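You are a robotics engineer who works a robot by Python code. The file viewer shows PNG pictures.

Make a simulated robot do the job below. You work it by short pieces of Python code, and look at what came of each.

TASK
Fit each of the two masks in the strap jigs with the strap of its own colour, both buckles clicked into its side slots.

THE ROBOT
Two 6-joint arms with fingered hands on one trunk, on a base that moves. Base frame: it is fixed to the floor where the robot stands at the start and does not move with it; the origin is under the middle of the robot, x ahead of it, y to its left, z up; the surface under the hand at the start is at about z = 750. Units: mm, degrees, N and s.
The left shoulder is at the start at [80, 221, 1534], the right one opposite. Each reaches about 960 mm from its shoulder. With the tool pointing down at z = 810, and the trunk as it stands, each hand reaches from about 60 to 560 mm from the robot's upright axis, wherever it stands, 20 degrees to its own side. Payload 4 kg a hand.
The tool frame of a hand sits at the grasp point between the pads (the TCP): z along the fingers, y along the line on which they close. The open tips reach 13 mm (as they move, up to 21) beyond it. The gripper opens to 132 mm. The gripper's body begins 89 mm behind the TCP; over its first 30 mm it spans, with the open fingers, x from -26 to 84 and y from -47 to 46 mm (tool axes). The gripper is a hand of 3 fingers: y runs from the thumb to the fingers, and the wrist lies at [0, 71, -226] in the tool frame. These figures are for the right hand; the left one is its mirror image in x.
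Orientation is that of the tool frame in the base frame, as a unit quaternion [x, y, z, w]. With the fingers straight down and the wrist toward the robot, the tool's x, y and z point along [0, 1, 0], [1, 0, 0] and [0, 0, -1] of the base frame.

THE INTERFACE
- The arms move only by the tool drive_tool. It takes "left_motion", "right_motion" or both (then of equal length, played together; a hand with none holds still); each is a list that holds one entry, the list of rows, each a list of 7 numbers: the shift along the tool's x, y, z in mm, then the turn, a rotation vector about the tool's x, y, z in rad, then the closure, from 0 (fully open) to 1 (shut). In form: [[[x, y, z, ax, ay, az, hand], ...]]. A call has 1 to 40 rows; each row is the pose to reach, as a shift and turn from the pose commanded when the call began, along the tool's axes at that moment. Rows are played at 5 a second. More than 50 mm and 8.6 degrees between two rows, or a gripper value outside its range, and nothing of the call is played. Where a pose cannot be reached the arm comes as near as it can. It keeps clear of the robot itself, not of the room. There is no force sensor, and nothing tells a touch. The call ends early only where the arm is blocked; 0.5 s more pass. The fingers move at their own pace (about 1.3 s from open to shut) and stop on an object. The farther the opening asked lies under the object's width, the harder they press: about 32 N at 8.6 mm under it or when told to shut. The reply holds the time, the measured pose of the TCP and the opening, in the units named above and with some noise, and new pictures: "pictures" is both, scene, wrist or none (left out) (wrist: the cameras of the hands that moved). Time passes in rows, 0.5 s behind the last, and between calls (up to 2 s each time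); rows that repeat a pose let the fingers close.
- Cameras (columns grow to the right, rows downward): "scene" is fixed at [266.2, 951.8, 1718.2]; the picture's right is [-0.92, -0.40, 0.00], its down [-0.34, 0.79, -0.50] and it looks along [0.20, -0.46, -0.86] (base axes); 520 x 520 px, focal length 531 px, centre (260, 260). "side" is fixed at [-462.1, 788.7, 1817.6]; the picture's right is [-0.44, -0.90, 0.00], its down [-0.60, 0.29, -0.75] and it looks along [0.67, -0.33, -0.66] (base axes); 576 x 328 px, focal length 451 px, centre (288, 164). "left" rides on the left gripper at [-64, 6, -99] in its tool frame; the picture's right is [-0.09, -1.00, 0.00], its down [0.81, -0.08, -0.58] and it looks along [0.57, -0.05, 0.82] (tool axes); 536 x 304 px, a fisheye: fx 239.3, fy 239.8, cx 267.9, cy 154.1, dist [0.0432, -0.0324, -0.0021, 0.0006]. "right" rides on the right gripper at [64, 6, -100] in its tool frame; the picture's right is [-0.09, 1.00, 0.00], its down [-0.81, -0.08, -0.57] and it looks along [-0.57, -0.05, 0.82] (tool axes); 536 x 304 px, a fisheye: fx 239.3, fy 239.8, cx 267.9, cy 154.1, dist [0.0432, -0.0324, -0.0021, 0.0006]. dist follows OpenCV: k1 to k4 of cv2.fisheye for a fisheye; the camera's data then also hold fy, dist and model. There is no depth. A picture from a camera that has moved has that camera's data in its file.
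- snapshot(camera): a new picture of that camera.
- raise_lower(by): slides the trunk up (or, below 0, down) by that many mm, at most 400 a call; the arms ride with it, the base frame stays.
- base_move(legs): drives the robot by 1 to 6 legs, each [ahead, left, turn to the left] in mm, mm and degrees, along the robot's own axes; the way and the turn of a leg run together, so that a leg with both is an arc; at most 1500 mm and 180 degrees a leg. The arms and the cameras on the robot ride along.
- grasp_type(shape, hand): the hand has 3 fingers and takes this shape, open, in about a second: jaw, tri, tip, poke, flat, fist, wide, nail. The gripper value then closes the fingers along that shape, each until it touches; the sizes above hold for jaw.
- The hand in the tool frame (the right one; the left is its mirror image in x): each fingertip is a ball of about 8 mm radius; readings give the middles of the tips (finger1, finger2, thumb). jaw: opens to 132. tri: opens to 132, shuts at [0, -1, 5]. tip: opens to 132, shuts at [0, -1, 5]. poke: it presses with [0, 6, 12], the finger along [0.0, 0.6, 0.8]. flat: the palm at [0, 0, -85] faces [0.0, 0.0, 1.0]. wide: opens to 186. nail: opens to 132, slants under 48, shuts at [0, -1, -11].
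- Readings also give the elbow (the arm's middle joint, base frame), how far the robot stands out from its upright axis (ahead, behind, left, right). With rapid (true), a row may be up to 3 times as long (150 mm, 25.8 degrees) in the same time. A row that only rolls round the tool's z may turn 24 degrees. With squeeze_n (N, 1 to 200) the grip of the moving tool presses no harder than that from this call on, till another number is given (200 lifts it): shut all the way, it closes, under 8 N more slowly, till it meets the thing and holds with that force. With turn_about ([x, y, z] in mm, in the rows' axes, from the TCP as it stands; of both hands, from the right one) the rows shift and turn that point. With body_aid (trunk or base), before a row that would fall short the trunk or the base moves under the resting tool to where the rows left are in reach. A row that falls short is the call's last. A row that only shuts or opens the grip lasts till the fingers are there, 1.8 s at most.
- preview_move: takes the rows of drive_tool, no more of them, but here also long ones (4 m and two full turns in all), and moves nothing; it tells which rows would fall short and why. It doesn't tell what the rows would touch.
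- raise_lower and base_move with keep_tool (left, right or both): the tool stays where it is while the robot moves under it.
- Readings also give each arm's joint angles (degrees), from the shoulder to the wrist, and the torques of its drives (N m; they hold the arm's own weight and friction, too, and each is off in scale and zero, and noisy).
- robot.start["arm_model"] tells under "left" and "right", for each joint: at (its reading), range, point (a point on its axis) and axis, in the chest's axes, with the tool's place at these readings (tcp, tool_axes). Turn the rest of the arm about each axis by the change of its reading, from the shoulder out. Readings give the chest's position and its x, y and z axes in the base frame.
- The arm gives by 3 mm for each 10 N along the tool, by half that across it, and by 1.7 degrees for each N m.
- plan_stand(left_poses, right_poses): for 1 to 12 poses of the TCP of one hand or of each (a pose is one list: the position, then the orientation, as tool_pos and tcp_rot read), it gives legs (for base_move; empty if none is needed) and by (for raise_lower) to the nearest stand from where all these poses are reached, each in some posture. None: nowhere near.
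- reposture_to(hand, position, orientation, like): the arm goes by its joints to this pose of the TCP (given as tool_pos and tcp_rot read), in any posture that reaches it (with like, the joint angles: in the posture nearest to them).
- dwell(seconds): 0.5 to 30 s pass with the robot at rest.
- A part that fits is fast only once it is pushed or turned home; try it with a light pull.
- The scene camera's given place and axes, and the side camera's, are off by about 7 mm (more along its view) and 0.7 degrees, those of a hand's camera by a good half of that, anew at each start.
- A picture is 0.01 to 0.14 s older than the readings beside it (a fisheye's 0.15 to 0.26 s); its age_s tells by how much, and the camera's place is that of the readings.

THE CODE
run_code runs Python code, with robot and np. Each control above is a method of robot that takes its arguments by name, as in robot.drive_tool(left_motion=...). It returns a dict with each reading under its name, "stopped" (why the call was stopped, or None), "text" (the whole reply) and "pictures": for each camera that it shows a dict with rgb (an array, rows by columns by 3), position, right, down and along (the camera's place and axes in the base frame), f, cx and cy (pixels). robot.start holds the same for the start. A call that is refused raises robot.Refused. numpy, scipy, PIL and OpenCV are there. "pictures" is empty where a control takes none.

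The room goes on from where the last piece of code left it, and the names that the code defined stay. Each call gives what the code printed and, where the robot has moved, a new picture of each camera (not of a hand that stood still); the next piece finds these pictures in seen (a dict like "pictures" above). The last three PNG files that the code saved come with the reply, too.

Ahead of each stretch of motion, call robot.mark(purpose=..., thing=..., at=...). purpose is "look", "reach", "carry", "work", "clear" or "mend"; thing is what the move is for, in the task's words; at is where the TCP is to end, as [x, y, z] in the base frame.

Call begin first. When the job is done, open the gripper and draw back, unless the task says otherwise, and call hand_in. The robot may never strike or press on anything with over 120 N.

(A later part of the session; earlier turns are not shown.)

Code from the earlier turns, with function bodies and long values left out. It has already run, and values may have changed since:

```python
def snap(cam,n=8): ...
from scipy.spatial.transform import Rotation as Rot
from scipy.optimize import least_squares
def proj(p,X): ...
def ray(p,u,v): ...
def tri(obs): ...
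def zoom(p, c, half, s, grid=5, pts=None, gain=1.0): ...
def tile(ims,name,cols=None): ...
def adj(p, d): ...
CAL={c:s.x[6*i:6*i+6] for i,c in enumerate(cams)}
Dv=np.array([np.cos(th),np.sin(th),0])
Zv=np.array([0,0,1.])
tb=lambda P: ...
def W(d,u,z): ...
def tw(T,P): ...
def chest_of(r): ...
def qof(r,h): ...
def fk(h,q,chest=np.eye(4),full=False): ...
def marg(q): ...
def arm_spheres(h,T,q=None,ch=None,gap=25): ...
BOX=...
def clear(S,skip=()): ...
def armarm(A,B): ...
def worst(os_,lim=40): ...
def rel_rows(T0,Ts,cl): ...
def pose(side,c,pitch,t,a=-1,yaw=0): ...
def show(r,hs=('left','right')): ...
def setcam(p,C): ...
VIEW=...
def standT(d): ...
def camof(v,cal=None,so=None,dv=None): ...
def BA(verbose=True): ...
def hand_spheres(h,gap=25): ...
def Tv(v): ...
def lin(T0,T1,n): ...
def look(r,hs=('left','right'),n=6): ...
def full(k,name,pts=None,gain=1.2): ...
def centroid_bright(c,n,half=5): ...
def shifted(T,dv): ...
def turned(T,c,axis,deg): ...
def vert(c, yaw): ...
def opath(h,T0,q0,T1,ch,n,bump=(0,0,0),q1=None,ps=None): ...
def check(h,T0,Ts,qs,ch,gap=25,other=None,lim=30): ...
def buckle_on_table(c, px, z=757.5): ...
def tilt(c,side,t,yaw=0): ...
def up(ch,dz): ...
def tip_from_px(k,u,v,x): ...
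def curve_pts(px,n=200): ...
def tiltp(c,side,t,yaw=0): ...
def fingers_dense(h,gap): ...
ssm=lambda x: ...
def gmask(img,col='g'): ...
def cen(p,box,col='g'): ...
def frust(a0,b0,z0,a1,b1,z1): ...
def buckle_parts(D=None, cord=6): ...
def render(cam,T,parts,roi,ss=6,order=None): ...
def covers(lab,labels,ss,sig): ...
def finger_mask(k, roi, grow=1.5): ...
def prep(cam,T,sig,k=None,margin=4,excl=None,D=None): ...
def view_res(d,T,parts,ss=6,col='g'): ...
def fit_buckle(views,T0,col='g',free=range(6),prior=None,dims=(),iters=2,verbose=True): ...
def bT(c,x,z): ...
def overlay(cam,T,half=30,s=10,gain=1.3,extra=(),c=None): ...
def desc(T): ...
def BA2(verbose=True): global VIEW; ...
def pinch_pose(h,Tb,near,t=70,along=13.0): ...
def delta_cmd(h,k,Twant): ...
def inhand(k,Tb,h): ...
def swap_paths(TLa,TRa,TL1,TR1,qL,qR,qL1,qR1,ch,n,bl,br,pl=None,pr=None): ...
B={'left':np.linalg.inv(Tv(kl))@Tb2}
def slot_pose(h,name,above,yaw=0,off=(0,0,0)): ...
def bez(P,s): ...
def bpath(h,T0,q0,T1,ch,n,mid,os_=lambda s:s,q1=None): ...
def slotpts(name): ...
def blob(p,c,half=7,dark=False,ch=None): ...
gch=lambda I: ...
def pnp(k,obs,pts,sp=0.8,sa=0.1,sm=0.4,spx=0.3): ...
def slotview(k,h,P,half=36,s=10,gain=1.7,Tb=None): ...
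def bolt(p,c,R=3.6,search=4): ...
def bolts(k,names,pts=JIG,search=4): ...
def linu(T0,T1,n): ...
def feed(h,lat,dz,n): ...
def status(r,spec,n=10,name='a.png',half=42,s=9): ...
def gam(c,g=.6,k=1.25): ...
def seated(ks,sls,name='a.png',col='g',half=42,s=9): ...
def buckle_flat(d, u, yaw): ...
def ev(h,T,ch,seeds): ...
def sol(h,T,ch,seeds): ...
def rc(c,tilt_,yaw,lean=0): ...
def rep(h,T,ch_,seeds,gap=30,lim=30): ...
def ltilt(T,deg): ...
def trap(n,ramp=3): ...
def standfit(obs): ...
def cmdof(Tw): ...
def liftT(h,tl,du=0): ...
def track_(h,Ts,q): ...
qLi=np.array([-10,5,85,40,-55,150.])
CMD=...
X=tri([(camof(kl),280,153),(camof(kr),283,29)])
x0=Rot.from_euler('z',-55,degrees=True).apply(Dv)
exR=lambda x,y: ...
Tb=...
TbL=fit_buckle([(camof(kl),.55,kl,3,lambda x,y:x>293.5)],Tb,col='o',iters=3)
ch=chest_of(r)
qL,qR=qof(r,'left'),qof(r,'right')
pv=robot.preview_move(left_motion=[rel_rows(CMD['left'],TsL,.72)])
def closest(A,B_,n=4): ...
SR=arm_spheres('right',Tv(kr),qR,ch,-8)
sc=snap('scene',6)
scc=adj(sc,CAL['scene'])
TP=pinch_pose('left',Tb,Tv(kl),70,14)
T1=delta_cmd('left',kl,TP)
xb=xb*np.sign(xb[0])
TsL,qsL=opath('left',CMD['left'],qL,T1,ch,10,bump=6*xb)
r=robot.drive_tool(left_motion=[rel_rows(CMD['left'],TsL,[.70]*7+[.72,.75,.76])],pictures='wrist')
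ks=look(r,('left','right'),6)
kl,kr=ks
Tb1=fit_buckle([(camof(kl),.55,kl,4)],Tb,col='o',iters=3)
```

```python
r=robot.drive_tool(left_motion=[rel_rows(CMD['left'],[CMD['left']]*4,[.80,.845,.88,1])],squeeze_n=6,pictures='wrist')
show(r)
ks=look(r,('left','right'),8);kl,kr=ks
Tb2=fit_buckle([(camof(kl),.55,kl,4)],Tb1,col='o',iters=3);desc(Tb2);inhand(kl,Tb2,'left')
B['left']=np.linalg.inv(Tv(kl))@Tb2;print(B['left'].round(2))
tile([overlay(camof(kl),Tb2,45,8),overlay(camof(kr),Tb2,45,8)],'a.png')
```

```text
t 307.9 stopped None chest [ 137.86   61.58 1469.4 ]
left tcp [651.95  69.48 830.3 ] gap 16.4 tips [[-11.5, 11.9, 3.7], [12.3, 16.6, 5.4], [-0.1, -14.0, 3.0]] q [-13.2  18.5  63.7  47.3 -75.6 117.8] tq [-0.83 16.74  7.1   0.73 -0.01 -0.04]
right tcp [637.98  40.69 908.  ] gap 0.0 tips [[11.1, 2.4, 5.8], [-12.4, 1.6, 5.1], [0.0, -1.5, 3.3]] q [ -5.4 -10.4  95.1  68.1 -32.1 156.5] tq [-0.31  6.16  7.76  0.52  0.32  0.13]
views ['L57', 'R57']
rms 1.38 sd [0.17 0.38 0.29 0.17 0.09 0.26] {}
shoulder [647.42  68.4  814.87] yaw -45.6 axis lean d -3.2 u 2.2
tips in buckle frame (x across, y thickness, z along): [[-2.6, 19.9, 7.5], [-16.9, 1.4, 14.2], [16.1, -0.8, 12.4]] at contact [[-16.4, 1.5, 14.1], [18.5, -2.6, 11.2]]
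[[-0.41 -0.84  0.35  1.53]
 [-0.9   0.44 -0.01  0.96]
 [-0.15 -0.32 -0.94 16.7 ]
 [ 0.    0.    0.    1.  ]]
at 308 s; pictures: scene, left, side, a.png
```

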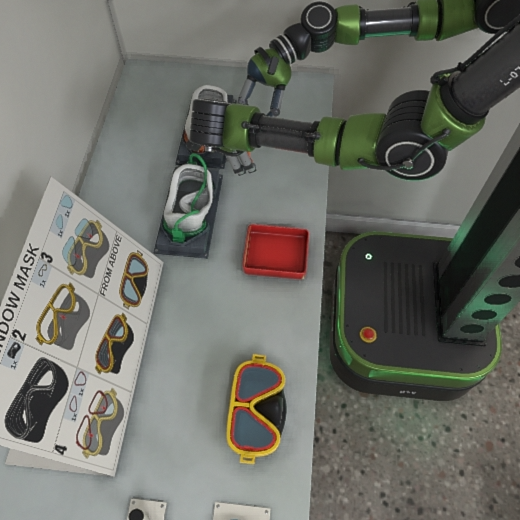

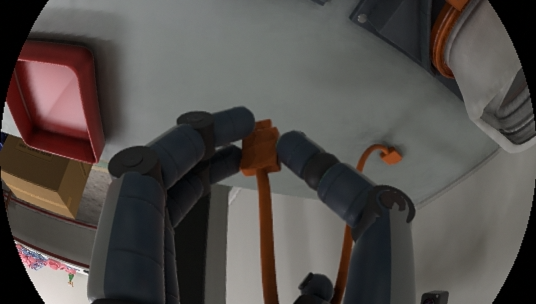

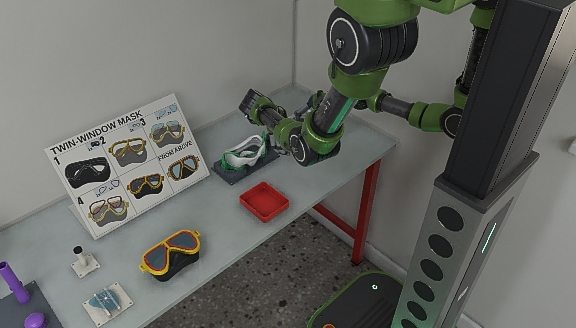

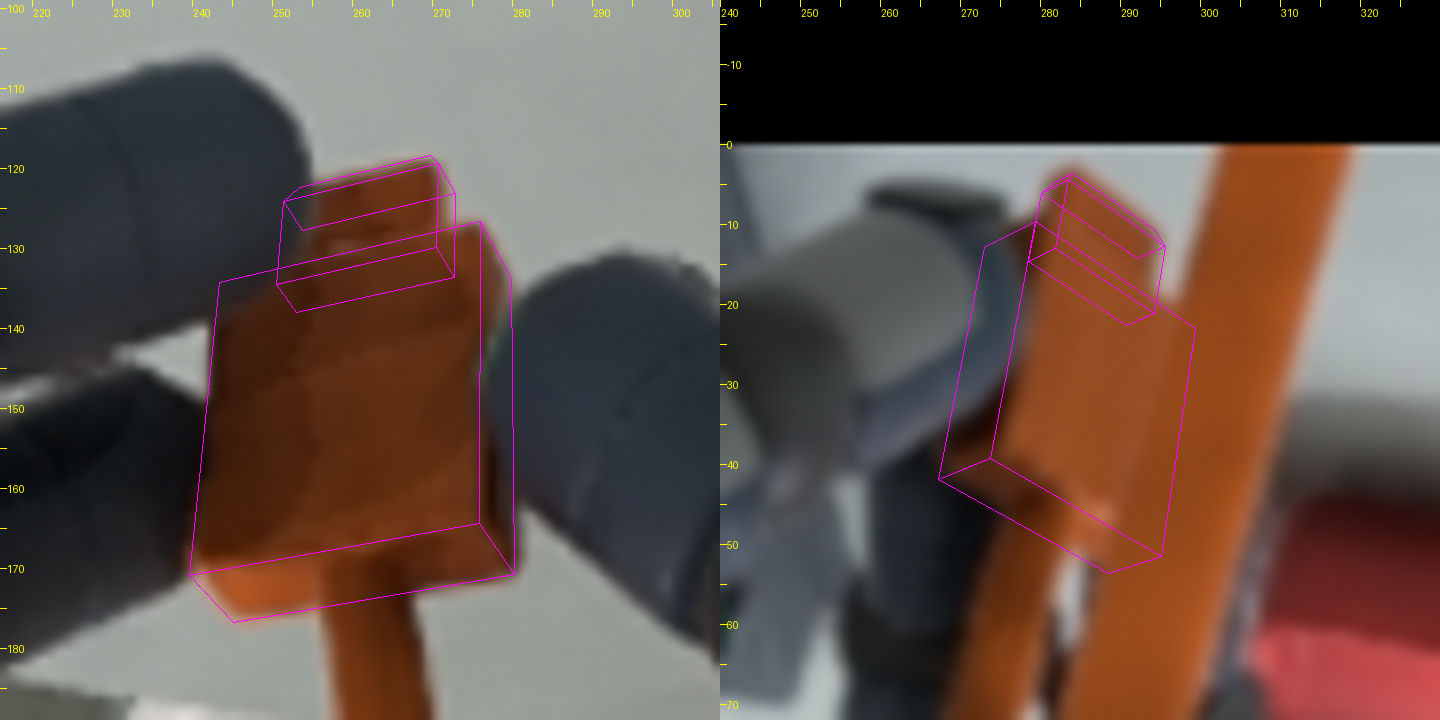

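```python
def darkline(p,pts,half=4,axis=0):
    I=np.asarray(p['rgb'],float).mean(2);out=[]
    for u,v in pts:
        if axis==0:
            xs=np.arange(int(u)-half,int(u)+half+1);pr=I[int(v),xs];w=np.clip(min(pr[0],pr[-1])-pr,0,None);out.append(((w*(xs+.5)).sum()/(w.sum()+1e-9),int(v)+.5))
    return out
obsW=[]
sdc=adj(snap('side',8),CAL['side'])
for nm,c in(('scene',scc),('side',sdc),('R29',camof('R29')),('L29',camof('L29')),('L32',camof('L32')),('L37',camof('L37')),('L55',camof('L55'))):
    uv=proj(c,[W(1029,-330,z) for z in(800,830,860,890,920)]);H_,W_=c['rgb'].shape[:2];uv=[p for p in uv if 6<p[0]<W_-6 and 0<p[1]<H_-1]
    dl=darkline(c,uv,5);print(nm,np.round(uv,1).tolist(),np.round(np.array(dl)-np.array(uv),1)[:,0].tolist() if len(uv) else None)
    obsW+=[(nm,c,p) for p in dl]
def fW(x,names):
    rr=[]
    for nm,c,p in obsW:
        if nm not in names:continue
        o,d=ray(c,*p);o,d=tb(o),tb(d);n=np.array([-d[1],d[0]])/np.hypot(d[0],d[1]);rr.append(n@(x-o[:2]))
    return np.array(rr)
s=least_squares(fW,[1029,-330],args=(('scene','side','R29','L29','L32','L37','L55'),),loss='soft_l1');print(s.x,s.fun.round(1))
tile([zoom(scc,(122,52),24,14,gain=1.3),zoom(camof('R29'),(123,74),24,14,gain=1.1),zoom(sdc,(392,143),24,14,gain=1.3),zoom(camof('R29'),(292,100),24,14,gain=1.1)],'a.png',2)
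```

```text
scene [[122.6, 41.2], [120.0, 31.2], [117.3, 20.9], [114.5, 10.1]] [-122.6, -4.5, -117.3, -114.5]
side [[294.5, 75.0], [294.7, 68.9], [294.8, 62.7], [294.9, 56.4], [295.0, 49.9]] [-1.0, -0.9, -0.9, -1.0, -0.9]
R29 [[121.6, 61.9], [120.0, 54.5], [118.3, 46.7], [116.7, 38.5], [115.1, 29.9]] [-2.5, -2.4, -2.5, -2.4, -2.4]
L29 [[500.7, 142.0], [506.0, 151.6], [511.1, 161.5], [516.0, 171.7], [520.7, 182.2]] [3.5, 3.4, 3.4, 3.4, 3.4]
L32 [[516.2, 153.7], [521.3, 164.0], [526.2, 174.7]] [3.4, 3.7, 3.4]
L37 [[425.4, 223.1], [427.6, 233.5], [429.6, 244.1], [431.5, 254.7], [433.1, 265.3]] [3.8, 3.8, 3.9, 3.7, 3.8]
L55 [[499.0, 160.6], [504.1, 171.7], [509.0, 183.1], [513.5, 194.8], [517.6, 206.7]] [-499.0, -504.1, -509.0, -513.5, -517.6]
[744.54 224.1 ] [-185.2  -49.8 -175.1 -170.4  193.7  194.   193.9  193.8  193.9   68.1   68.1   68.1   68.1   68.2    0.7    0.7    0.7    0.7    0.7   -0.9   -0.9
   -0.9 -102.3 -102.3 -102.3 -102.3 -102.3    0.1    0.6    1.1    1.5    1.9]
at 308 s; pictures: a.png
```

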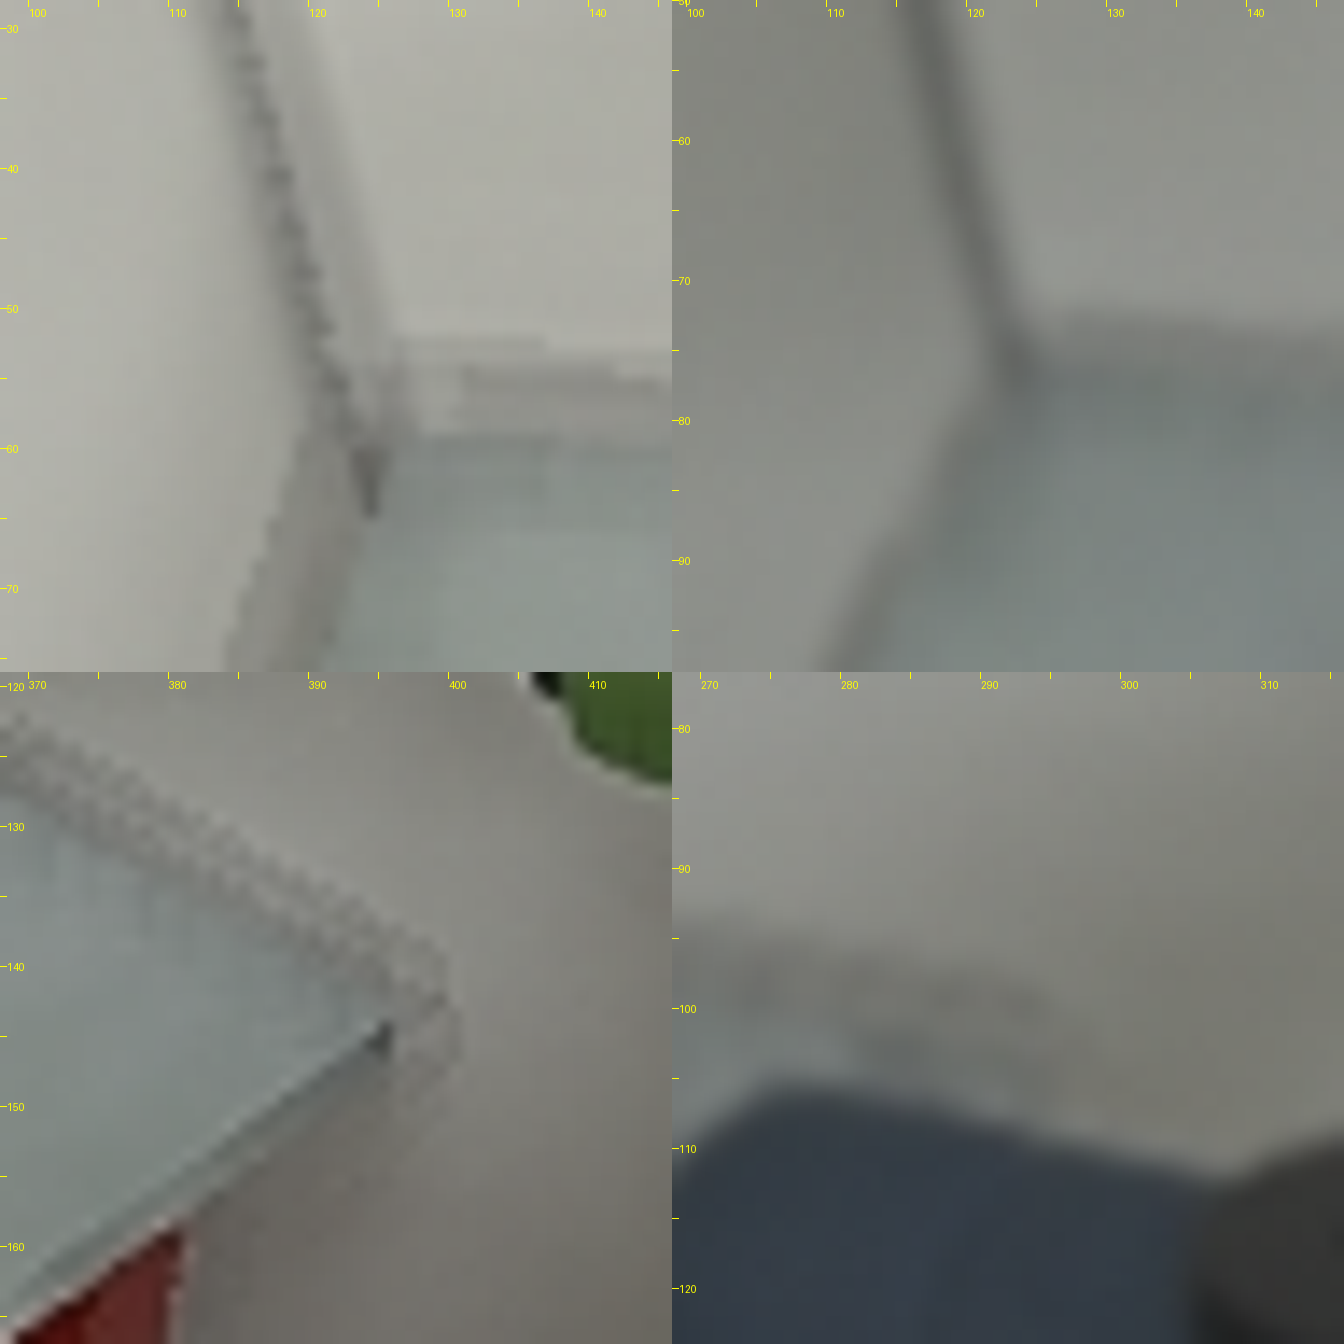

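```python
obsW=[o for o in obsW if o[2][0]>1]
obsW+=[('scene',scc,p) for p in((115.6,32),(118.0,41),(120.8,51))]
s=least_squares(fW,[1029,-330],args=(('scene','side','R29','L29','L32','L37'),),loss='soft_l1');print(s.x,s.fun.round(1))
ch=chest_of(r)
for t in(64,67,70,74):
    T=pose(-1,W(770,-169.5,803),90,t);q=sol('right',T,ch,[qR]);E,P_,A_=fk('right',q,ch,True);print(t,q.round(),'wrist',tb(P_[4]).round(),'j6 axis',tb(A_[4]),'j5 axis',tb(A_[3]),'elbow',tb(P_[2]).round())
print(robot.start['arm_model']['right'])
sc=snap('scene',8);zoom(sc,(260,145),(70,45),10,grid=10,gain=1.3).save('a.png')
zoom(seen['side'] if 'side' in seen else sdc,(270,115),(50,40),12,grid=10,gain=1.3).save('b.png')
```

```text
[1043.55 -338.49] [-1.3 -0.2  0.3  0.1 -0.   0.1 -0.2 -0.  -0.   0.4  0.9  0.4 -0.1 -0.1 -0.3  0.2  0.  -0.1 -0.3  0.6  0.4  0.5  0.7  0.7 -1.4 -1.5 -1.2]
64 [ 16.  27.  42.  60. -52. 120.] wrist [ 706. -299.  996.] j6 axis [-0.43 -0.39 -0.81] j5 axis [ 0.9  -0.25 -0.36] elbow [ 411. -216. 1154.]
67 [ 15.  26.  45.  56. -51. 123.] wrist [ 706. -288. 1003.] j6 axis [-0.4  -0.47 -0.79] j5 axis [ 0.92 -0.24 -0.32] elbow [ 404. -210. 1149.]
70 [ 14.  25.  49.  52. -50. 126.] wrist [ 706. -278. 1009.] j6 axis [-0.37 -0.55 -0.75] j5 axis [ 0.93 -0.22 -0.29] elbow [ 398. -204. 1144.]
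74 [ 12.  23.  52.  46. -49. 129.] wrist [ 706. -263. 1016.] j6 axis [-0.32 -0.64 -0.7 ] j5 axis [ 0.95 -0.2  -0.26] elbow [ 392. -197. 1140.]
{'at': [-29.76, 47.3, 0.0, 34.11, 20.7, -115.83, 33.04], 'range': [[-107.0, 107.0], [-66.0, 124.0], [0.0, 0.0], [2.0, 147.0], [-164.0, 164.0], [-115.0, 115.0], [-172.0, 172.0]], 'point': [[74.2, -222.3, 103.8], [74.5, -222.2, 0.2], [146.6, -181.1, -75.8], [336.9, -72.4, -225.1], [426.1, -21.5, -278.6], [625.9, 92.7, -312.6], [581.2, 92.7, -366.5]], 'axis': [[0.0036, 0.0009, -1.0], [0.4964, -0.8681, 0.001], [0.0, 0.0, 0.0], [0.4964, -0.8681, 0.001], [0.8589, 0.491, -0.1459], [0.4198, -0.8379, -0.3487], [-0.6383, 0.0005, -0.7698]], 'slides': [False, False, False, False, False, False, False], 'tcp': [556.5, 92.9, -538.6], 'tool_axes': [[-0.0001, 1.0, 0.0008], [1.0, 0.0001, 0.0058], [0.0058, 0.0008, -1.0]]}
at 308 s; pictures: a.png, b.png
```

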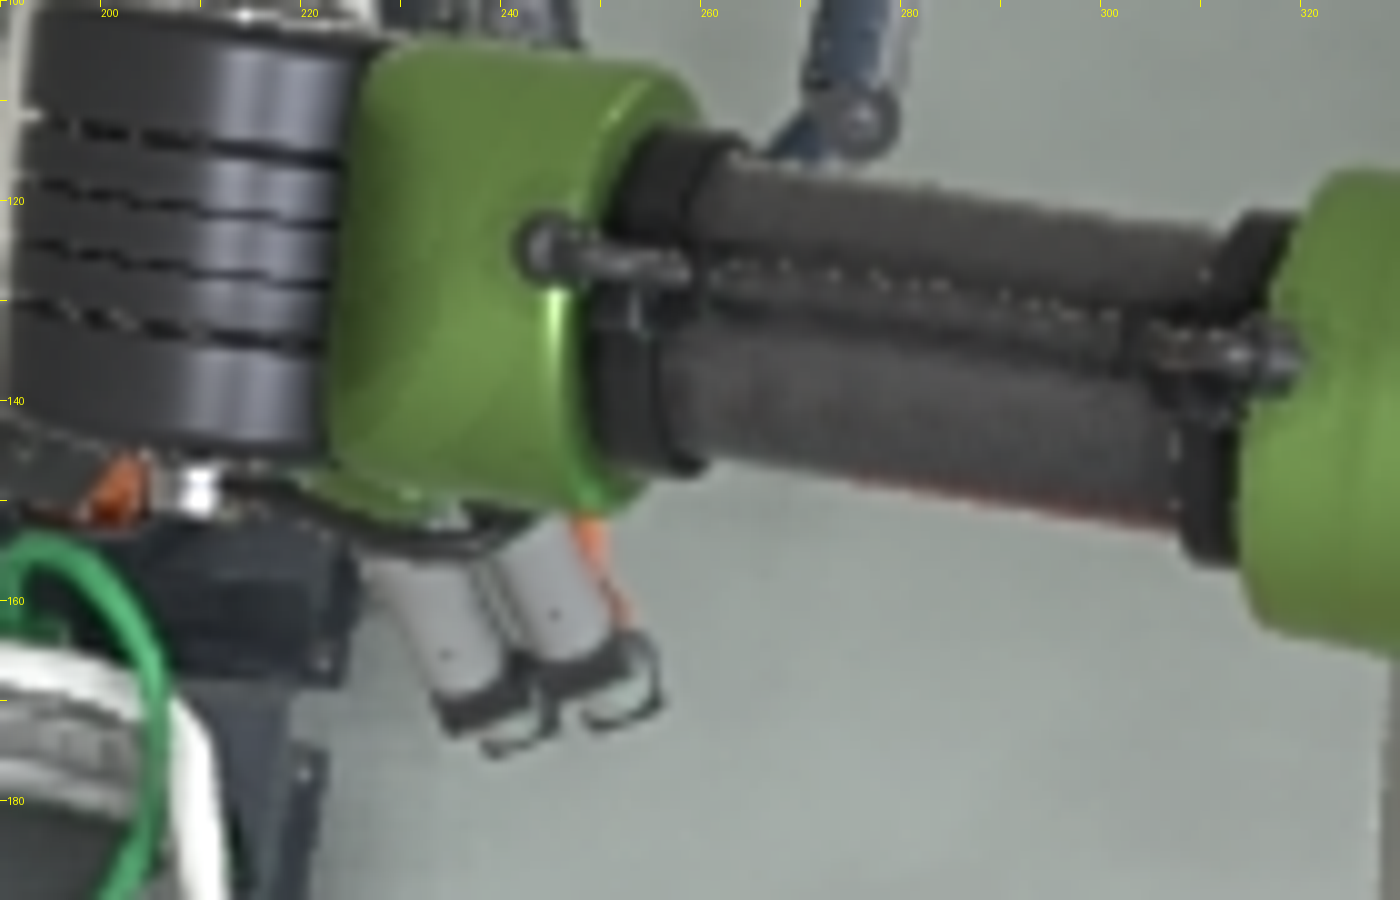

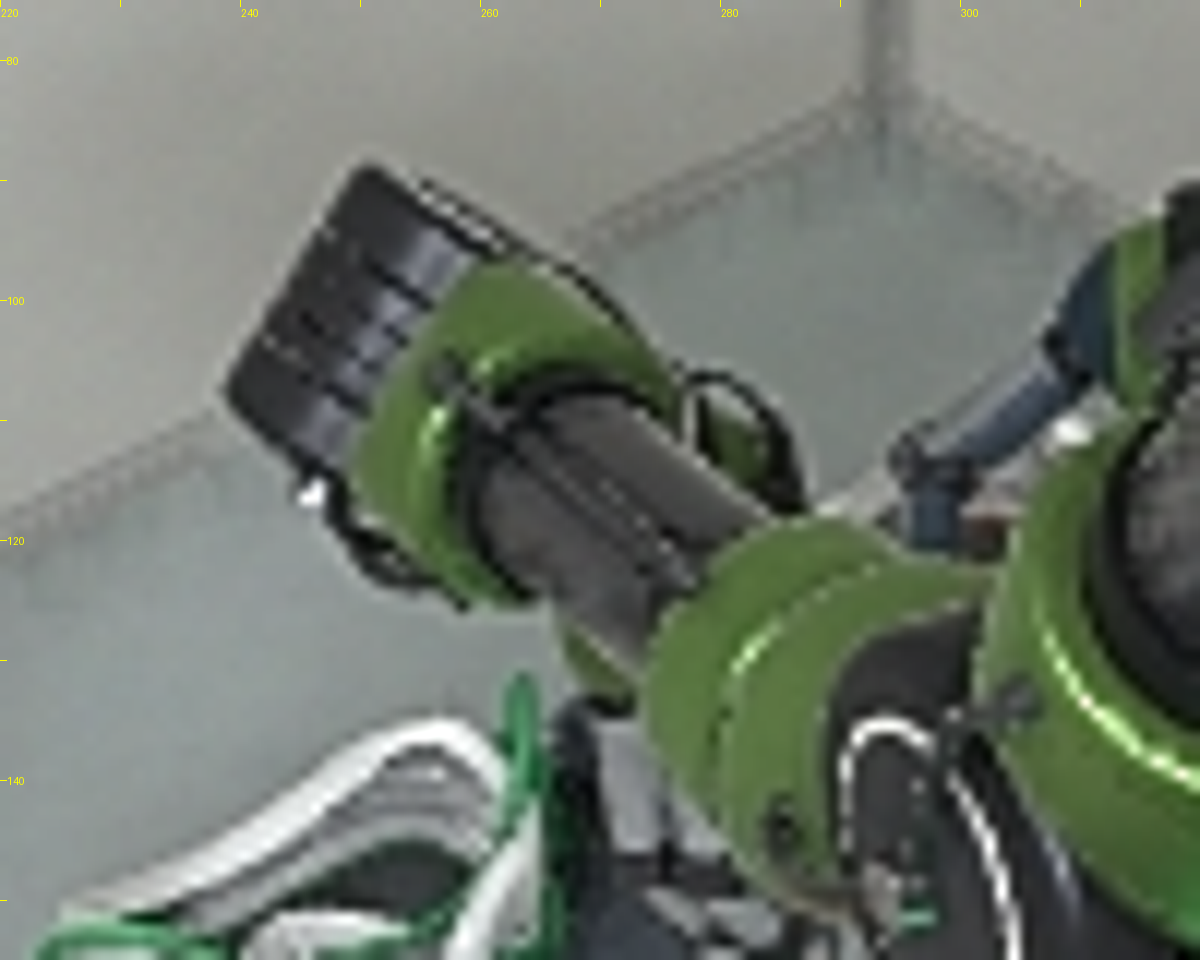

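```python
BOX['wallR']=((-2000,-500,0),(2000,-337,3000))
qLh=[-47,36,82,-63,-110,160];qRi=[-15,0,91,23,-48,165]
for z in(1150,1175):
  for u in(10,45,80):
    for p in(5,20):
        print('L',z,u,p,[None if (q:=sol('left',pose(1,W(635,u,z),p,70,-1,y),ch,[qLh])) is None else (int(q[4]),int(q[5])) for y in(0,10,20,30)])
for z in(818,843):
  for u in(-15,20,55):
    print('R',z,u,[None if (q:=sol('right',pose(-1,W(635,u,z),90,74,-1,y),ch,[qRi])) is None else (int(q[5]),int(marg(q))) for y in(-10,0,10,20,35)])
```

```text
L 1150 10 5 [(-106, 167), (-111, 174), (-115, 182), (-119, 191)]
L 1150 10 20 [(-107, 170), (-111, 177), (-115, 184), (-119, 192)]
L 1150 45 5 [(-106, 163), (-111, 170), (-116, 177), (-120, 185)]
L 1150 45 20 [(-107, 166), (-111, 173), (-115, 180), (-119, 187)]
L 1150 80 5 [(-105, 159), (-110, 166), (-115, 172), (-120, 180)]
L 1150 80 20 [(-107, 163), (-111, 169), (-115, 176), (-119, 183)]
L 1175 10 5 [(-108, 164), (-113, 171), (-117, 179), (-121, 188)]
L 1175 10 20 [(-109, 167), (-113, 174), (-117, 181), (-121, 189)]
L 1175 45 5 [(-108, 160), (-112, 167), (-117, 174), (-122, 181)]
L 1175 45 20 [(-109, 163), (-113, 170), (-117, 177), (-121, 184)]
L 1175 80 5 [(-107, 156), (-112, 162), (-117, 169), (-121, 176)]
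L 1175 80 20 [(-109, 160), (-113, 166), (-117, 173), (-121, 180)]
R 818 -15 [(176, -4), (159, 12), (146, 25), (135, 36), (121, 46)]
R 818 20 [(184, -12), (166, 5), (151, 20), (139, 32), (125, 46)]
R 818 55 [(192, -20), (173, -1), (157, 14), (144, 27), (128, 43)]
R 843 -15 [(178, -6), (162, 9), (149, 22), (138, 33), (125, 42)]
R 843 20 [(185, -13), (168, 3), (154, 17), (142, 29), (128, 43)]
R 843 55 [(193, -21), (175, -3), (160, 11), (147, 24), (132, 39)]
at 308 s; pictures: none, as the robot has not moved
```

```python
qL,qR=qof(r,'left'),qof(r,'right')
TL1=cmdof(pose(1,W(636,25,1160),5,70,-1,3));TR1=cmdof(pose(-1,W(638,-36,850),90,74,-1,6))
n=28;qL1=sol('left',TL1,ch,[qLh]);print(qL1)
TsL,qsL=bpath('left',CMD['left'],qL,TL1,ch,n,[(665,135,900),(650,130,1060)],q1=qL1,os_=lambda s:s**1.15)
k0=9;TsR,qsR=opath('right',CMD['right'],qR,TR1,ch,14,bump=(0,-8,5));TsR=[CMD['right']]*k0+TsR+[TR1]*(n-k0-14);qsR=np.array([qR]*k0+list(qsR)+[qsR[-1]]*(n-k0-14))
SA=check('left',CMD['left'],TsL,qsL,ch,14);SB=check('right',CMD['right'],TsR,qsR,ch,30)
for i,(a,b) in enumerate(zip(TsL,TsR)):
    Tb_=a@B['left'];pa=tw(Tb_,[0,0,23.4])[0];pb=tw(b,[0,0,-6])[0]
    print(i,tb(pa).round(),tb(Tb_[:3,2]),tb(pb).round(),round(np.linalg.norm(pa-pb)),round(armarm(SA[i],SB[i])),qsL[i].round())
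clR=[1]*8+[.85,.74]+[.70]*(n-10)
pv=robot.preview_move(left_motion=[rel_rows(CMD['left'],TsL,1)],right_motion=[rel_rows(CMD['right'],TsR,clR)]);print(pv['text'][:300])
```

```text
[ -51.22   36.7    75.46  -61.71 -108.81  166.5 ]
left steps [19.6  5.8] joint margin 5.5 j7max 166.0 {'gloop': (24.3, 20)} 
right steps [10.3  4.3] joint margin 15.5 j7max 156.0 {} 
0 [643.  69. 839.] [-0.06  0.03  1.  ] [637.  37. 910.] 78 3 [-13.  19.  63.  47. -76. 118.]
1 [644.  72. 842.] [-0.06  0.02  1.  ] [637.  37. 910.] 76 2 [-13.  19.  64.  46. -76. 118.]
2 [644.  75. 847.] [-0.06 -0.01  1.  ] [637.  37. 910.] 74 2 [-13.  19.  65.  44. -78. 119.]
3 [645.  80. 853.] [-0.06 -0.04  1.  ] [637.  37. 910.] 72 3 [-14.  19.  66.  42. -79. 120.]
4 [646.  84. 860.] [-0.06 -0.08  0.99] [637.  37. 910.] 69 3 [-14.  19.  67.  40. -81. 122.]
5 [647.  89. 870.] [-0.06 -0.13  0.99] [637.  37. 910.] 67 0 [-15.  20.  69.  36. -83. 123.]
6 [648.  94. 880.] [-0.07 -0.19  0.98] [637.  37. 910.] 65 -1 [-16.  20.  71.  33. -85. 125.]
7 [648.  98. 892.] [-0.08 -0.25  0.96] [637.  37. 910.] 65 2 [-17.  20.  73.  29. -88. 127.]
8 [648. 102. 905.] [-0.09 -0.32  0.94] [637.  37. 910.] 66 5 [-19.  21.  75.  25. -91. 129.]
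9 [648. 105. 920.] [-0.11 -0.4   0.91] [637.  34. 909.] 72 12 [-20.  21.  78.  20. -93. 131.]
10 [648. 106. 936.] [-0.13 -0.47  0.87] [637.  29. 908.] 83 23 [-22.  21.  80.  15. -96. 133.]
11 [647. 107. 953.] [-0.15 -0.54  0.83] [637.  22. 905.] 98 35 [-25.  22.  82.  10. -98. 135.]
12 [646. 107. 970.] [-0.17 -0.61  0.77] [637.  14. 902.] 116 49 [ -27.   22.   83.    4. -100.  137.]
13 [645. 105. 988.] [-0.19 -0.68  0.71] [637.   5. 899.] 135 60 [ -29.   23.   85.   -2. -102.  138.]
14 [ 644.  102. 1007.] [-0.21 -0.74  0.64] [638.  -4. 894.] 154 70 [ -32.   23.   86.   -8. -104.  140.]
15 [ 643.   97. 1025.] [-0.22 -0.79  0.57] [638. -13. 889.] 174 76 [ -34.   24.   87.  -14. -106.  142.]
16 [ 641.   92. 1042.] [-0.23 -0.84  0.5 ] [638. -21. 884.] 194 83 [ -37.   25.   87.  -20. -107.  144.]
17 [ 640.   85. 1060.] [-0.23 -0.88  0.43] [638. -28. 879.] 213 84 [ -39.   26.   87.  -26. -107.  146.]
18 [ 639.   77. 1076.] [-0.22 -0.91  0.36] [638. -34. 873.] 231 88 [ -41.   27.   86.  -32. -108.  148.]
19 [ 637.   69. 1091.] [-0.21 -0.93  0.3 ] [638. -39. 868.] 248 82 [ -43.   28.   85.  -37. -108.  150.]
20 [ 636.   60. 1106.] [-0.19 -0.95  0.25] [638. -42. 864.] 263 78 [ -45.   30.   84.  -42. -108.  153.]
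21 [ 635.   51. 1118.] [-0.17 -0.96  0.2 ] [639. -45. 860.] 275 77 [ -46.   31.   83.  -47. -109.  155.]
22 [ 634.   42. 1130.] [-0.15 -0.97  0.17] [639. -46. 859.] 285 79 [ -48.   32.   81.  -51. -109.  158.]
23 [ 634.   34. 1140.] [-0.13 -0.98  0.14] [639. -46. 859.] 292 82 [ -49.   33.   80.  -54. -109.  160.]
24 [ 633.   27. 1148.] [-0.11 -0.99  0.12] [639. -46. 859.] 298 85 [ -50.   35.   78.  -57. -109.  162.]
25 [ 633.   21. 1154.] [-0.09 -0.99  0.11] [639. -46. 859.] 303 88 [ -50.   36.   77.  -59. -109.  164.]
26 [ 632.   16. 1159.] [-0.08 -0.99  0.1 ] [639. -46. 859.] 306 91 [ -51.   36.   76.  -61. -109.  166.]
27 [ 632.   13. 1161.] [-0.07 -0.99  0.1 ] [639. -46. 859.] 309 92 [ -51.   37.   75.  -62. -109.  166.]
every row is in reach
left fingertips at the last pose, as now bent (base frame): [[594.0, 215.0, 1180.0], [584.0, 203.0, 1161.0], [617.0, 212.0, 1162.0]]
right fingertips at the last pose, as now bent (base frame): [[629.0, 135.0, 846.0], [613.0, 151.0, 852.0], [624.0, 146.0, 850.0]]
at 308 s; pictures: scene, side
```

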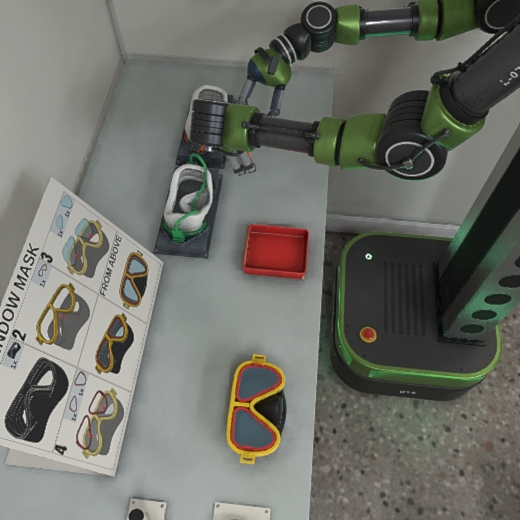

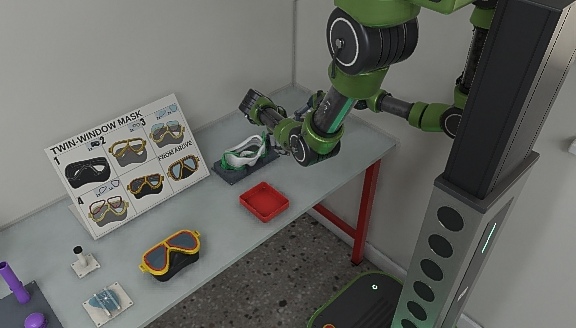

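```python
n=28
TsL,qsL=bpath('left',CMD['left'],qL,TL1,ch,n,[(672,190,860),(650,100,1000),(638,25,1040)],q1=qL1,os_=lambda s:min(1,(s*1.08)**1.25))
k0=1;nr=18;TsR,qsR=opath('right',CMD['right'],qR,TR1,ch,nr,bump=(0,0,0));TsR=[CMD['right']]*k0+TsR+[TR1]*(n-k0-nr);qsR=np.array([qR]*k0+list(qsR)+[qsR[-1]]*(n-k0-nr))
clR=[1]*9+[.85,.74]+[.70]*(n-11)
SA=check('left',CMD['left'],TsL,qsL,ch,14);check('right',CMD['right'],TsR,qsR,ch,30);SB=[arm_spheres('right',T,q,ch,-8 if c==1 else 40) for T,q,c in zip(TsR,qsR,clR)]
for i,(a,b) in enumerate(zip(TsL,TsR)):
    Tb_=a@B['left'];pa=tw(Tb_,[0,0,23.4])[0];pb=tw(b,[0,0,-6])[0]
    print(i,tb(pa).round(),tb(Tb_[:3,2]),tb(pb).round(),round(np.linalg.norm(pa-pb)),round(armarm(SA[i],SB[i])),qsL[i].round())
pv=robot.preview_move(left_motion=[rel_rows(CMD['left'],TsL,1)],right_motion=[rel_rows(CMD['right'],TsR,clR)]);print(pv['text'][:100])
```

```text
left steps [20.4  6.7] joint margin 1.6 j7max 170.0 {'gloop': (23.5, 20)} 
right steps [7.9 3.4] joint margin 15.5 j7max 156.0 {} 
0 [643.  71. 838.] [-0.06  0.03  1.  ] [637.  37. 910.] 80 17 [-13.  19.  63.  47. -76. 117.]
1 [644.  78. 841.] [-0.06  0.02  1.  ] [637.  35. 909.] 81 21 [-12.  19.  63.  46. -77. 117.]
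2 [646.  86. 844.] [-0.06  0.    1.  ] [637.  33. 908.] 83 23 [-12.  19.  64.  45. -78. 118.]
3 [647.  95. 848.] [-0.06 -0.03  1.  ] [637.  29. 905.] 87 26 [-12.  19.  65.  43. -80. 118.]
4 [649. 103. 855.] [-0.06 -0.07  1.  ] [637.  25. 903.] 93 31 [-12.  19.  67.  41. -82. 119.]
5 [650. 111. 863.] [-0.06 -0.12  0.99] [637.  20. 900.] 99 38 [-12.  19.  68.  38. -84. 120.]
6 [651. 117. 873.] [-0.07 -0.17  0.98] [637.  14. 896.] 106 46 [-13.  20.  71.  34. -86. 122.]
7 [651. 120. 885.] [-0.07 -0.24  0.97] [637.   8. 892.] 113 53 [-14.  20.  73.  30. -88. 124.]
8 [651. 121. 898.] [-0.09 -0.31  0.95] [638.   2. 888.] 121 59 [-16.  20.  75.  26. -91. 126.]
9 [650. 119. 913.] [-0.11 -0.39  0.92] [638.  -5. 884.] 128 55 [-18.  20.  77.  21. -93. 129.]
10 [649. 115. 929.] [-0.13 -0.47  0.88] [638. -11. 880.] 136 59 [-21.  21.  79.  15. -95. 132.]
11 [647. 109. 945.] [-0.15 -0.55  0.82] [638. -18. 876.] 144 61 [-24.  21.  81.  10. -97. 134.]
12 [645. 101. 962.] [-0.17 -0.62  0.76] [638. -24. 873.] 153 58 [-28.  22.  82.   3. -99. 137.]
13 [643.  91. 978.] [-0.2  -0.69  0.69] [638. -29. 869.] 162 54 [ -31.   23.   82.   -3. -100.  140.]
14 [641.  81. 995.] [-0.21 -0.76  0.61] [638. -34. 866.] 173 51 [ -35.   24.   82.  -10. -102.  143.]
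15 [ 639.   70. 1011.] [-0.23 -0.82  0.53] [638. -39. 863.] 184 45 [ -38.   26.   81.  -17. -103.  147.]
16 [ 637.   59. 1027.] [-0.23 -0.86  0.45] [638. -42. 861.] 195 44 [ -41.   27.   80.  -23. -103.  150.]
17 [ 635.   50. 1043.] [-0.22 -0.9   0.37] [639. -44. 859.] 206 38 [ -43.   28.   79.  -30. -104.  153.]
18 [ 634.   41. 1059.] [-0.21 -0.93  0.3 ] [639. -46. 859.] 218 34 [ -46.   30.   77.  -36. -104.  156.]
19 [ 633.   33. 1074.] [-0.19 -0.95  0.24] [639. -46. 859.] 229 35 [ -47.   31.   76.  -42. -105.  160.]
20 [ 633.   27. 1088.] [-0.16 -0.97  0.18] [639. -46. 859.] 241 39 [ -49.   32.   74.  -48. -105.  163.]
21 [ 633.   22. 1103.] [-0.13 -0.98  0.14] [639. -46. 859.] 253 46 [ -50.   33.   73.  -53. -106.  166.]
22 [ 633.   18. 1116.] [-0.1  -0.99  0.11] [639. -46. 859.] 265 54 [ -51.   34.   73.  -57. -106.  169.]
23 [ 633.   16. 1129.] [-0.07 -0.99  0.1 ] [639. -46. 859.] 277 64 [ -51.   35.   73.  -60. -106.  170.]
24 [ 633.   15. 1140.] [-0.07 -0.99  0.1 ] [639. -46. 859.] 288 74 [ -51.   36.   74.  -61. -107.  169.]
25 [ 632.   14. 1150.] [-0.07 -0.99  0.1 ] [639. -46. 859.] 297 82 [ -51.   36.   74.  -61. -108.  168.]
26 [ 632.   13. 1157.] [-0.07 -0.99  0.1 ] [639. -46. 859.] 304 88 [ -51.   36.   75.  -62. -109.  167.]
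27 [ 632.   13. 1161.] [-0.07 -0.99  0.1 ] [639. -46. 859.] 309 92 [ -51.   37.   75.  -62. -109.  167.]
every row is in reach
left fingertips at the last pose, as now bent (base frame): [[594.0, 215.0, 11
at 308 s; pictures: scene, side
```

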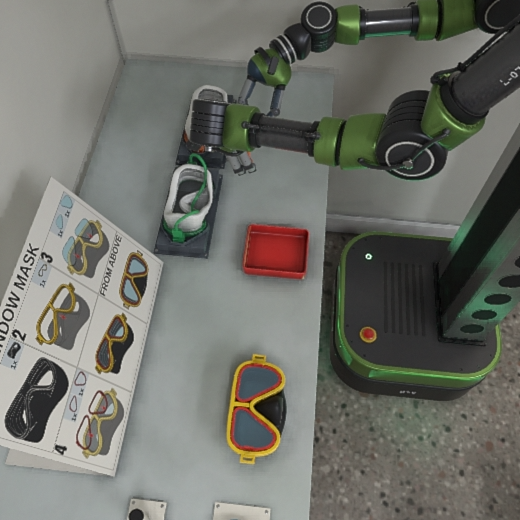

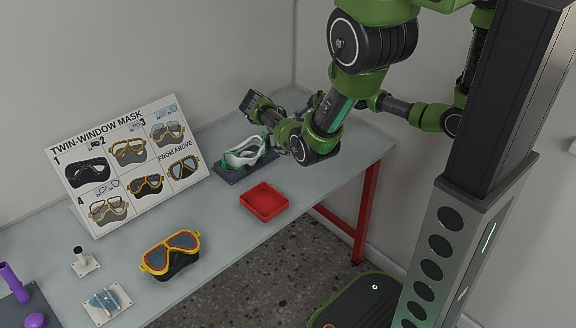

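```python
TsL,qsL=bpath('left',CMD['left'],qL,TL1,ch,n,[(672,190,860),(650,100,1000),(638,25,1040)],q1=qL1,os_=lambda s:s**1.25)
clR=[1]*8+[.85,.74]+[.70]*(n-10)
SA=check('left',CMD['left'],TsL,qsL,ch,14);print(min(round(armarm(a,b)) for a,b in zip(SA[3:],SB[3:])))
robot.mark(purpose='carry',thing='orange strap, lifted so that its far buckle hangs',at=[float(x) for x in TL1[:3,3]])
r=robot.drive_tool(left_motion=[rel_rows(CMD['left'],TsL,1)],right_motion=[rel_rows(CMD['right'],TsR,clR)],pictures='both');CMD={'left':TL1,'right':TR1};show(r)
for i in range(6):
    p=robot.snapshot(camera='right');print(cen(p['pictures']['right'],(150,20,400,200),'o'),end=' ')
ks=look(r,('left','right'),1);kl,kr=ks;full(kl,'l.png');full(kr,'r.png')
```

```text
left steps [20.4  6. ] joint margin 5.5 j7max 167.0 {'gloop': (23.5, 20)} 
26
t 314.8 stopped None chest [ 137.65   58.83 1468.9 ]
left tcp [ 638.4   22.8 1168. ] gap 14.8 tips [[-12.5, 11.1, 3.8], [11.8, 16.5, 4.6], [-0.1, -14.0, 3.0]] q [ -51.4   36.6   76.1  -62.  -109.2  166. ] tq [-1.32 21.98  6.54 -0.86  0.11 -0.21]
right tcp [638.53 -45.9  854.4 ] gap 40.0 tips [[11.8, 28.2, 4.6], [-12.2, 27.0, 4.1], [0.7, -29.3, 3.8]] q [ -3.5  -2.6  94.3  33.6 -55.8 151.5] tq [-0.35  8.61  7.83  0.35  0.43  0.04]
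(256.3, 104.3, 1801) (241.2, 115.8, 1522) (217.5, 124.5, 1082) (197.1, 126.8, 817) (192.3, 133.5, 825) (200.5, 133.5, 872) views ['L58', 'R58']
at 316 s; pictures: scene, right, left, side, l.png, r.png
```

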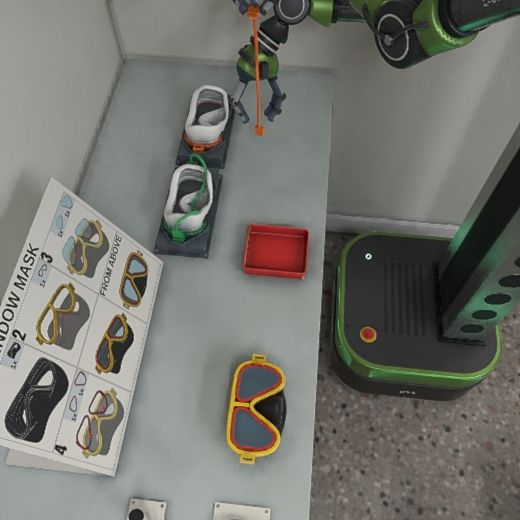

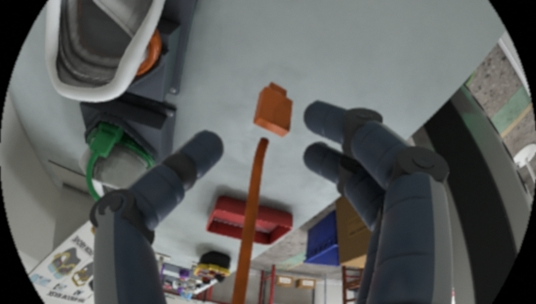

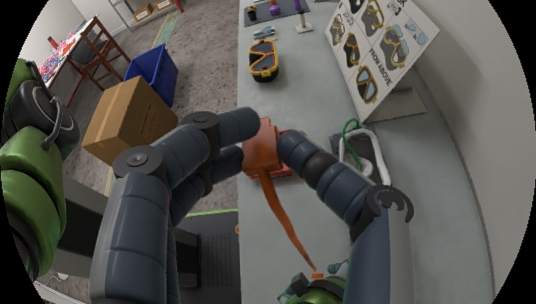

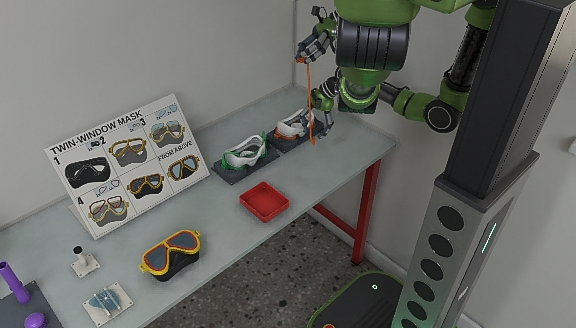

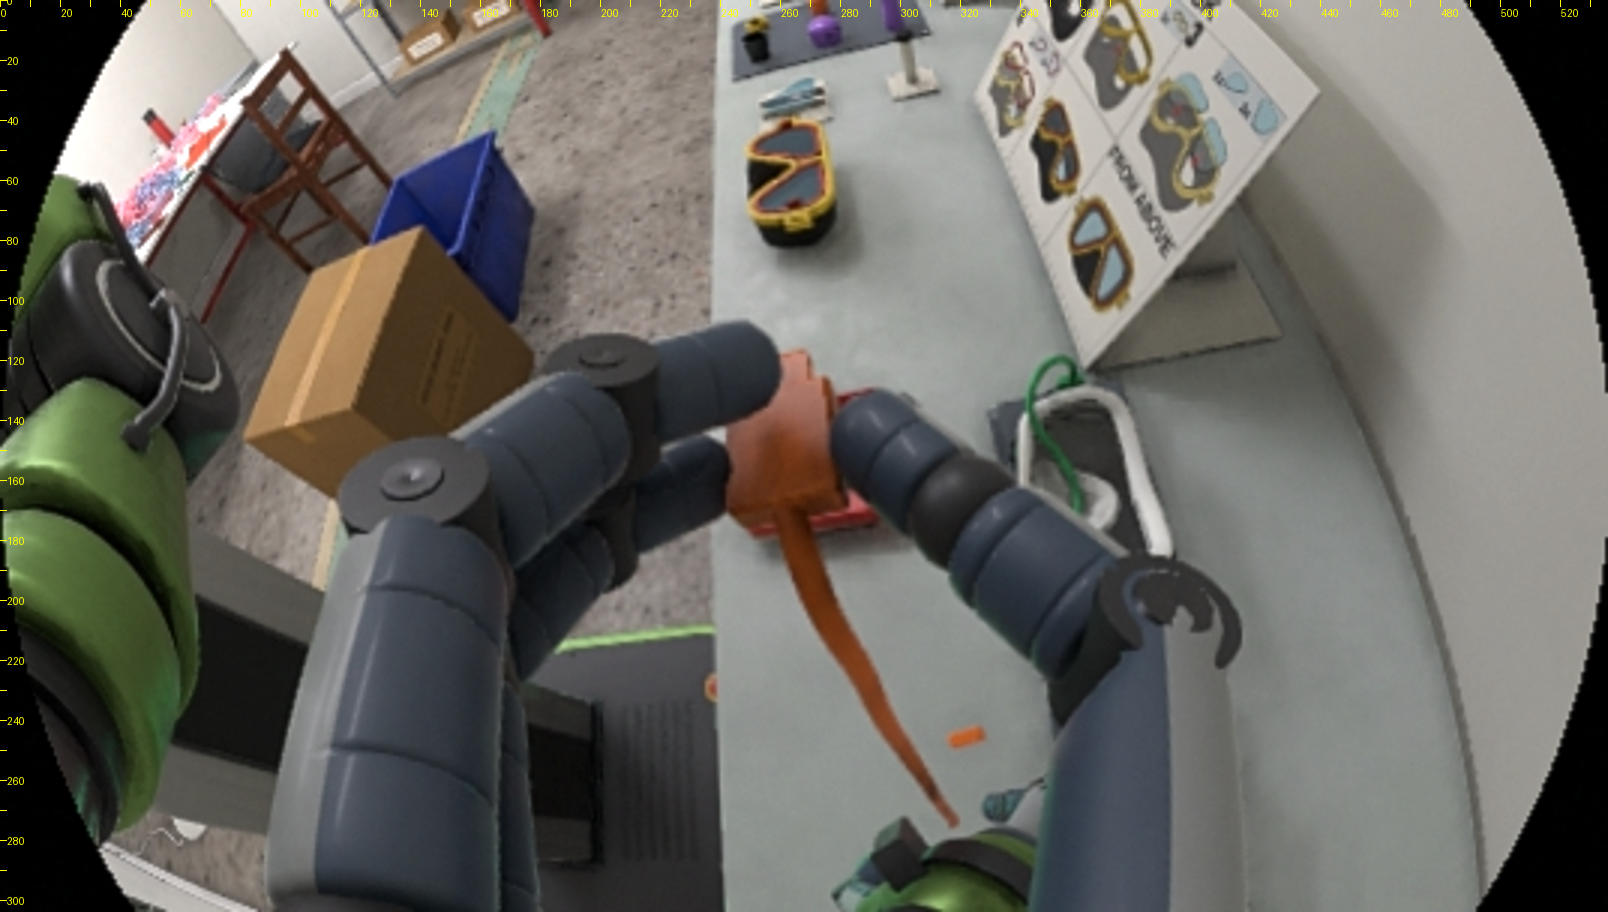

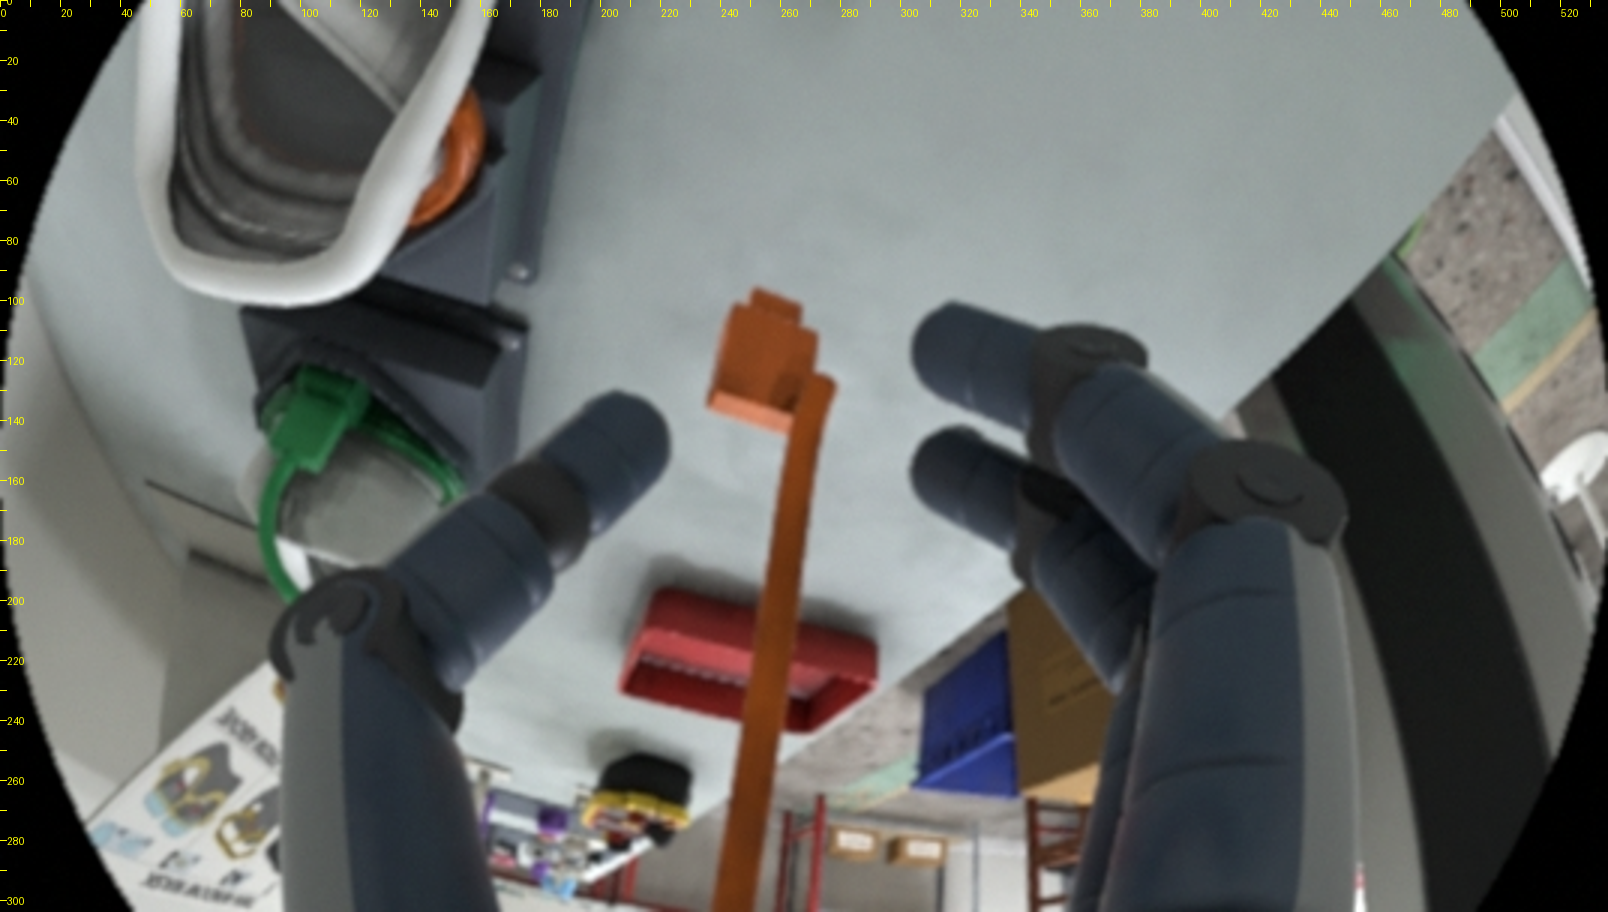

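```python
r=robot.dwell(seconds=22)
for i in range(8):
    p=robot.snapshot(camera='right');print(cen(p['pictures']['right'],(200,60,330,150),'o'),end=' ')
ks=look(r,('left','right'),8);kl,kr=ks;full(kr,'r.png')
```

```text
(239.6, 139.1, 583) (239.6, 139.1, 581) (239.6, 139.1, 582) (239.6, 139.1, 582) (239.6, 139.1, 581) (239.6, 139.1, 582) (239.6, 139.1, 581) (239.6, 139.1, 582) views ['L59', 'R59']
at 340 s; pictures: scene, side, r.png
```

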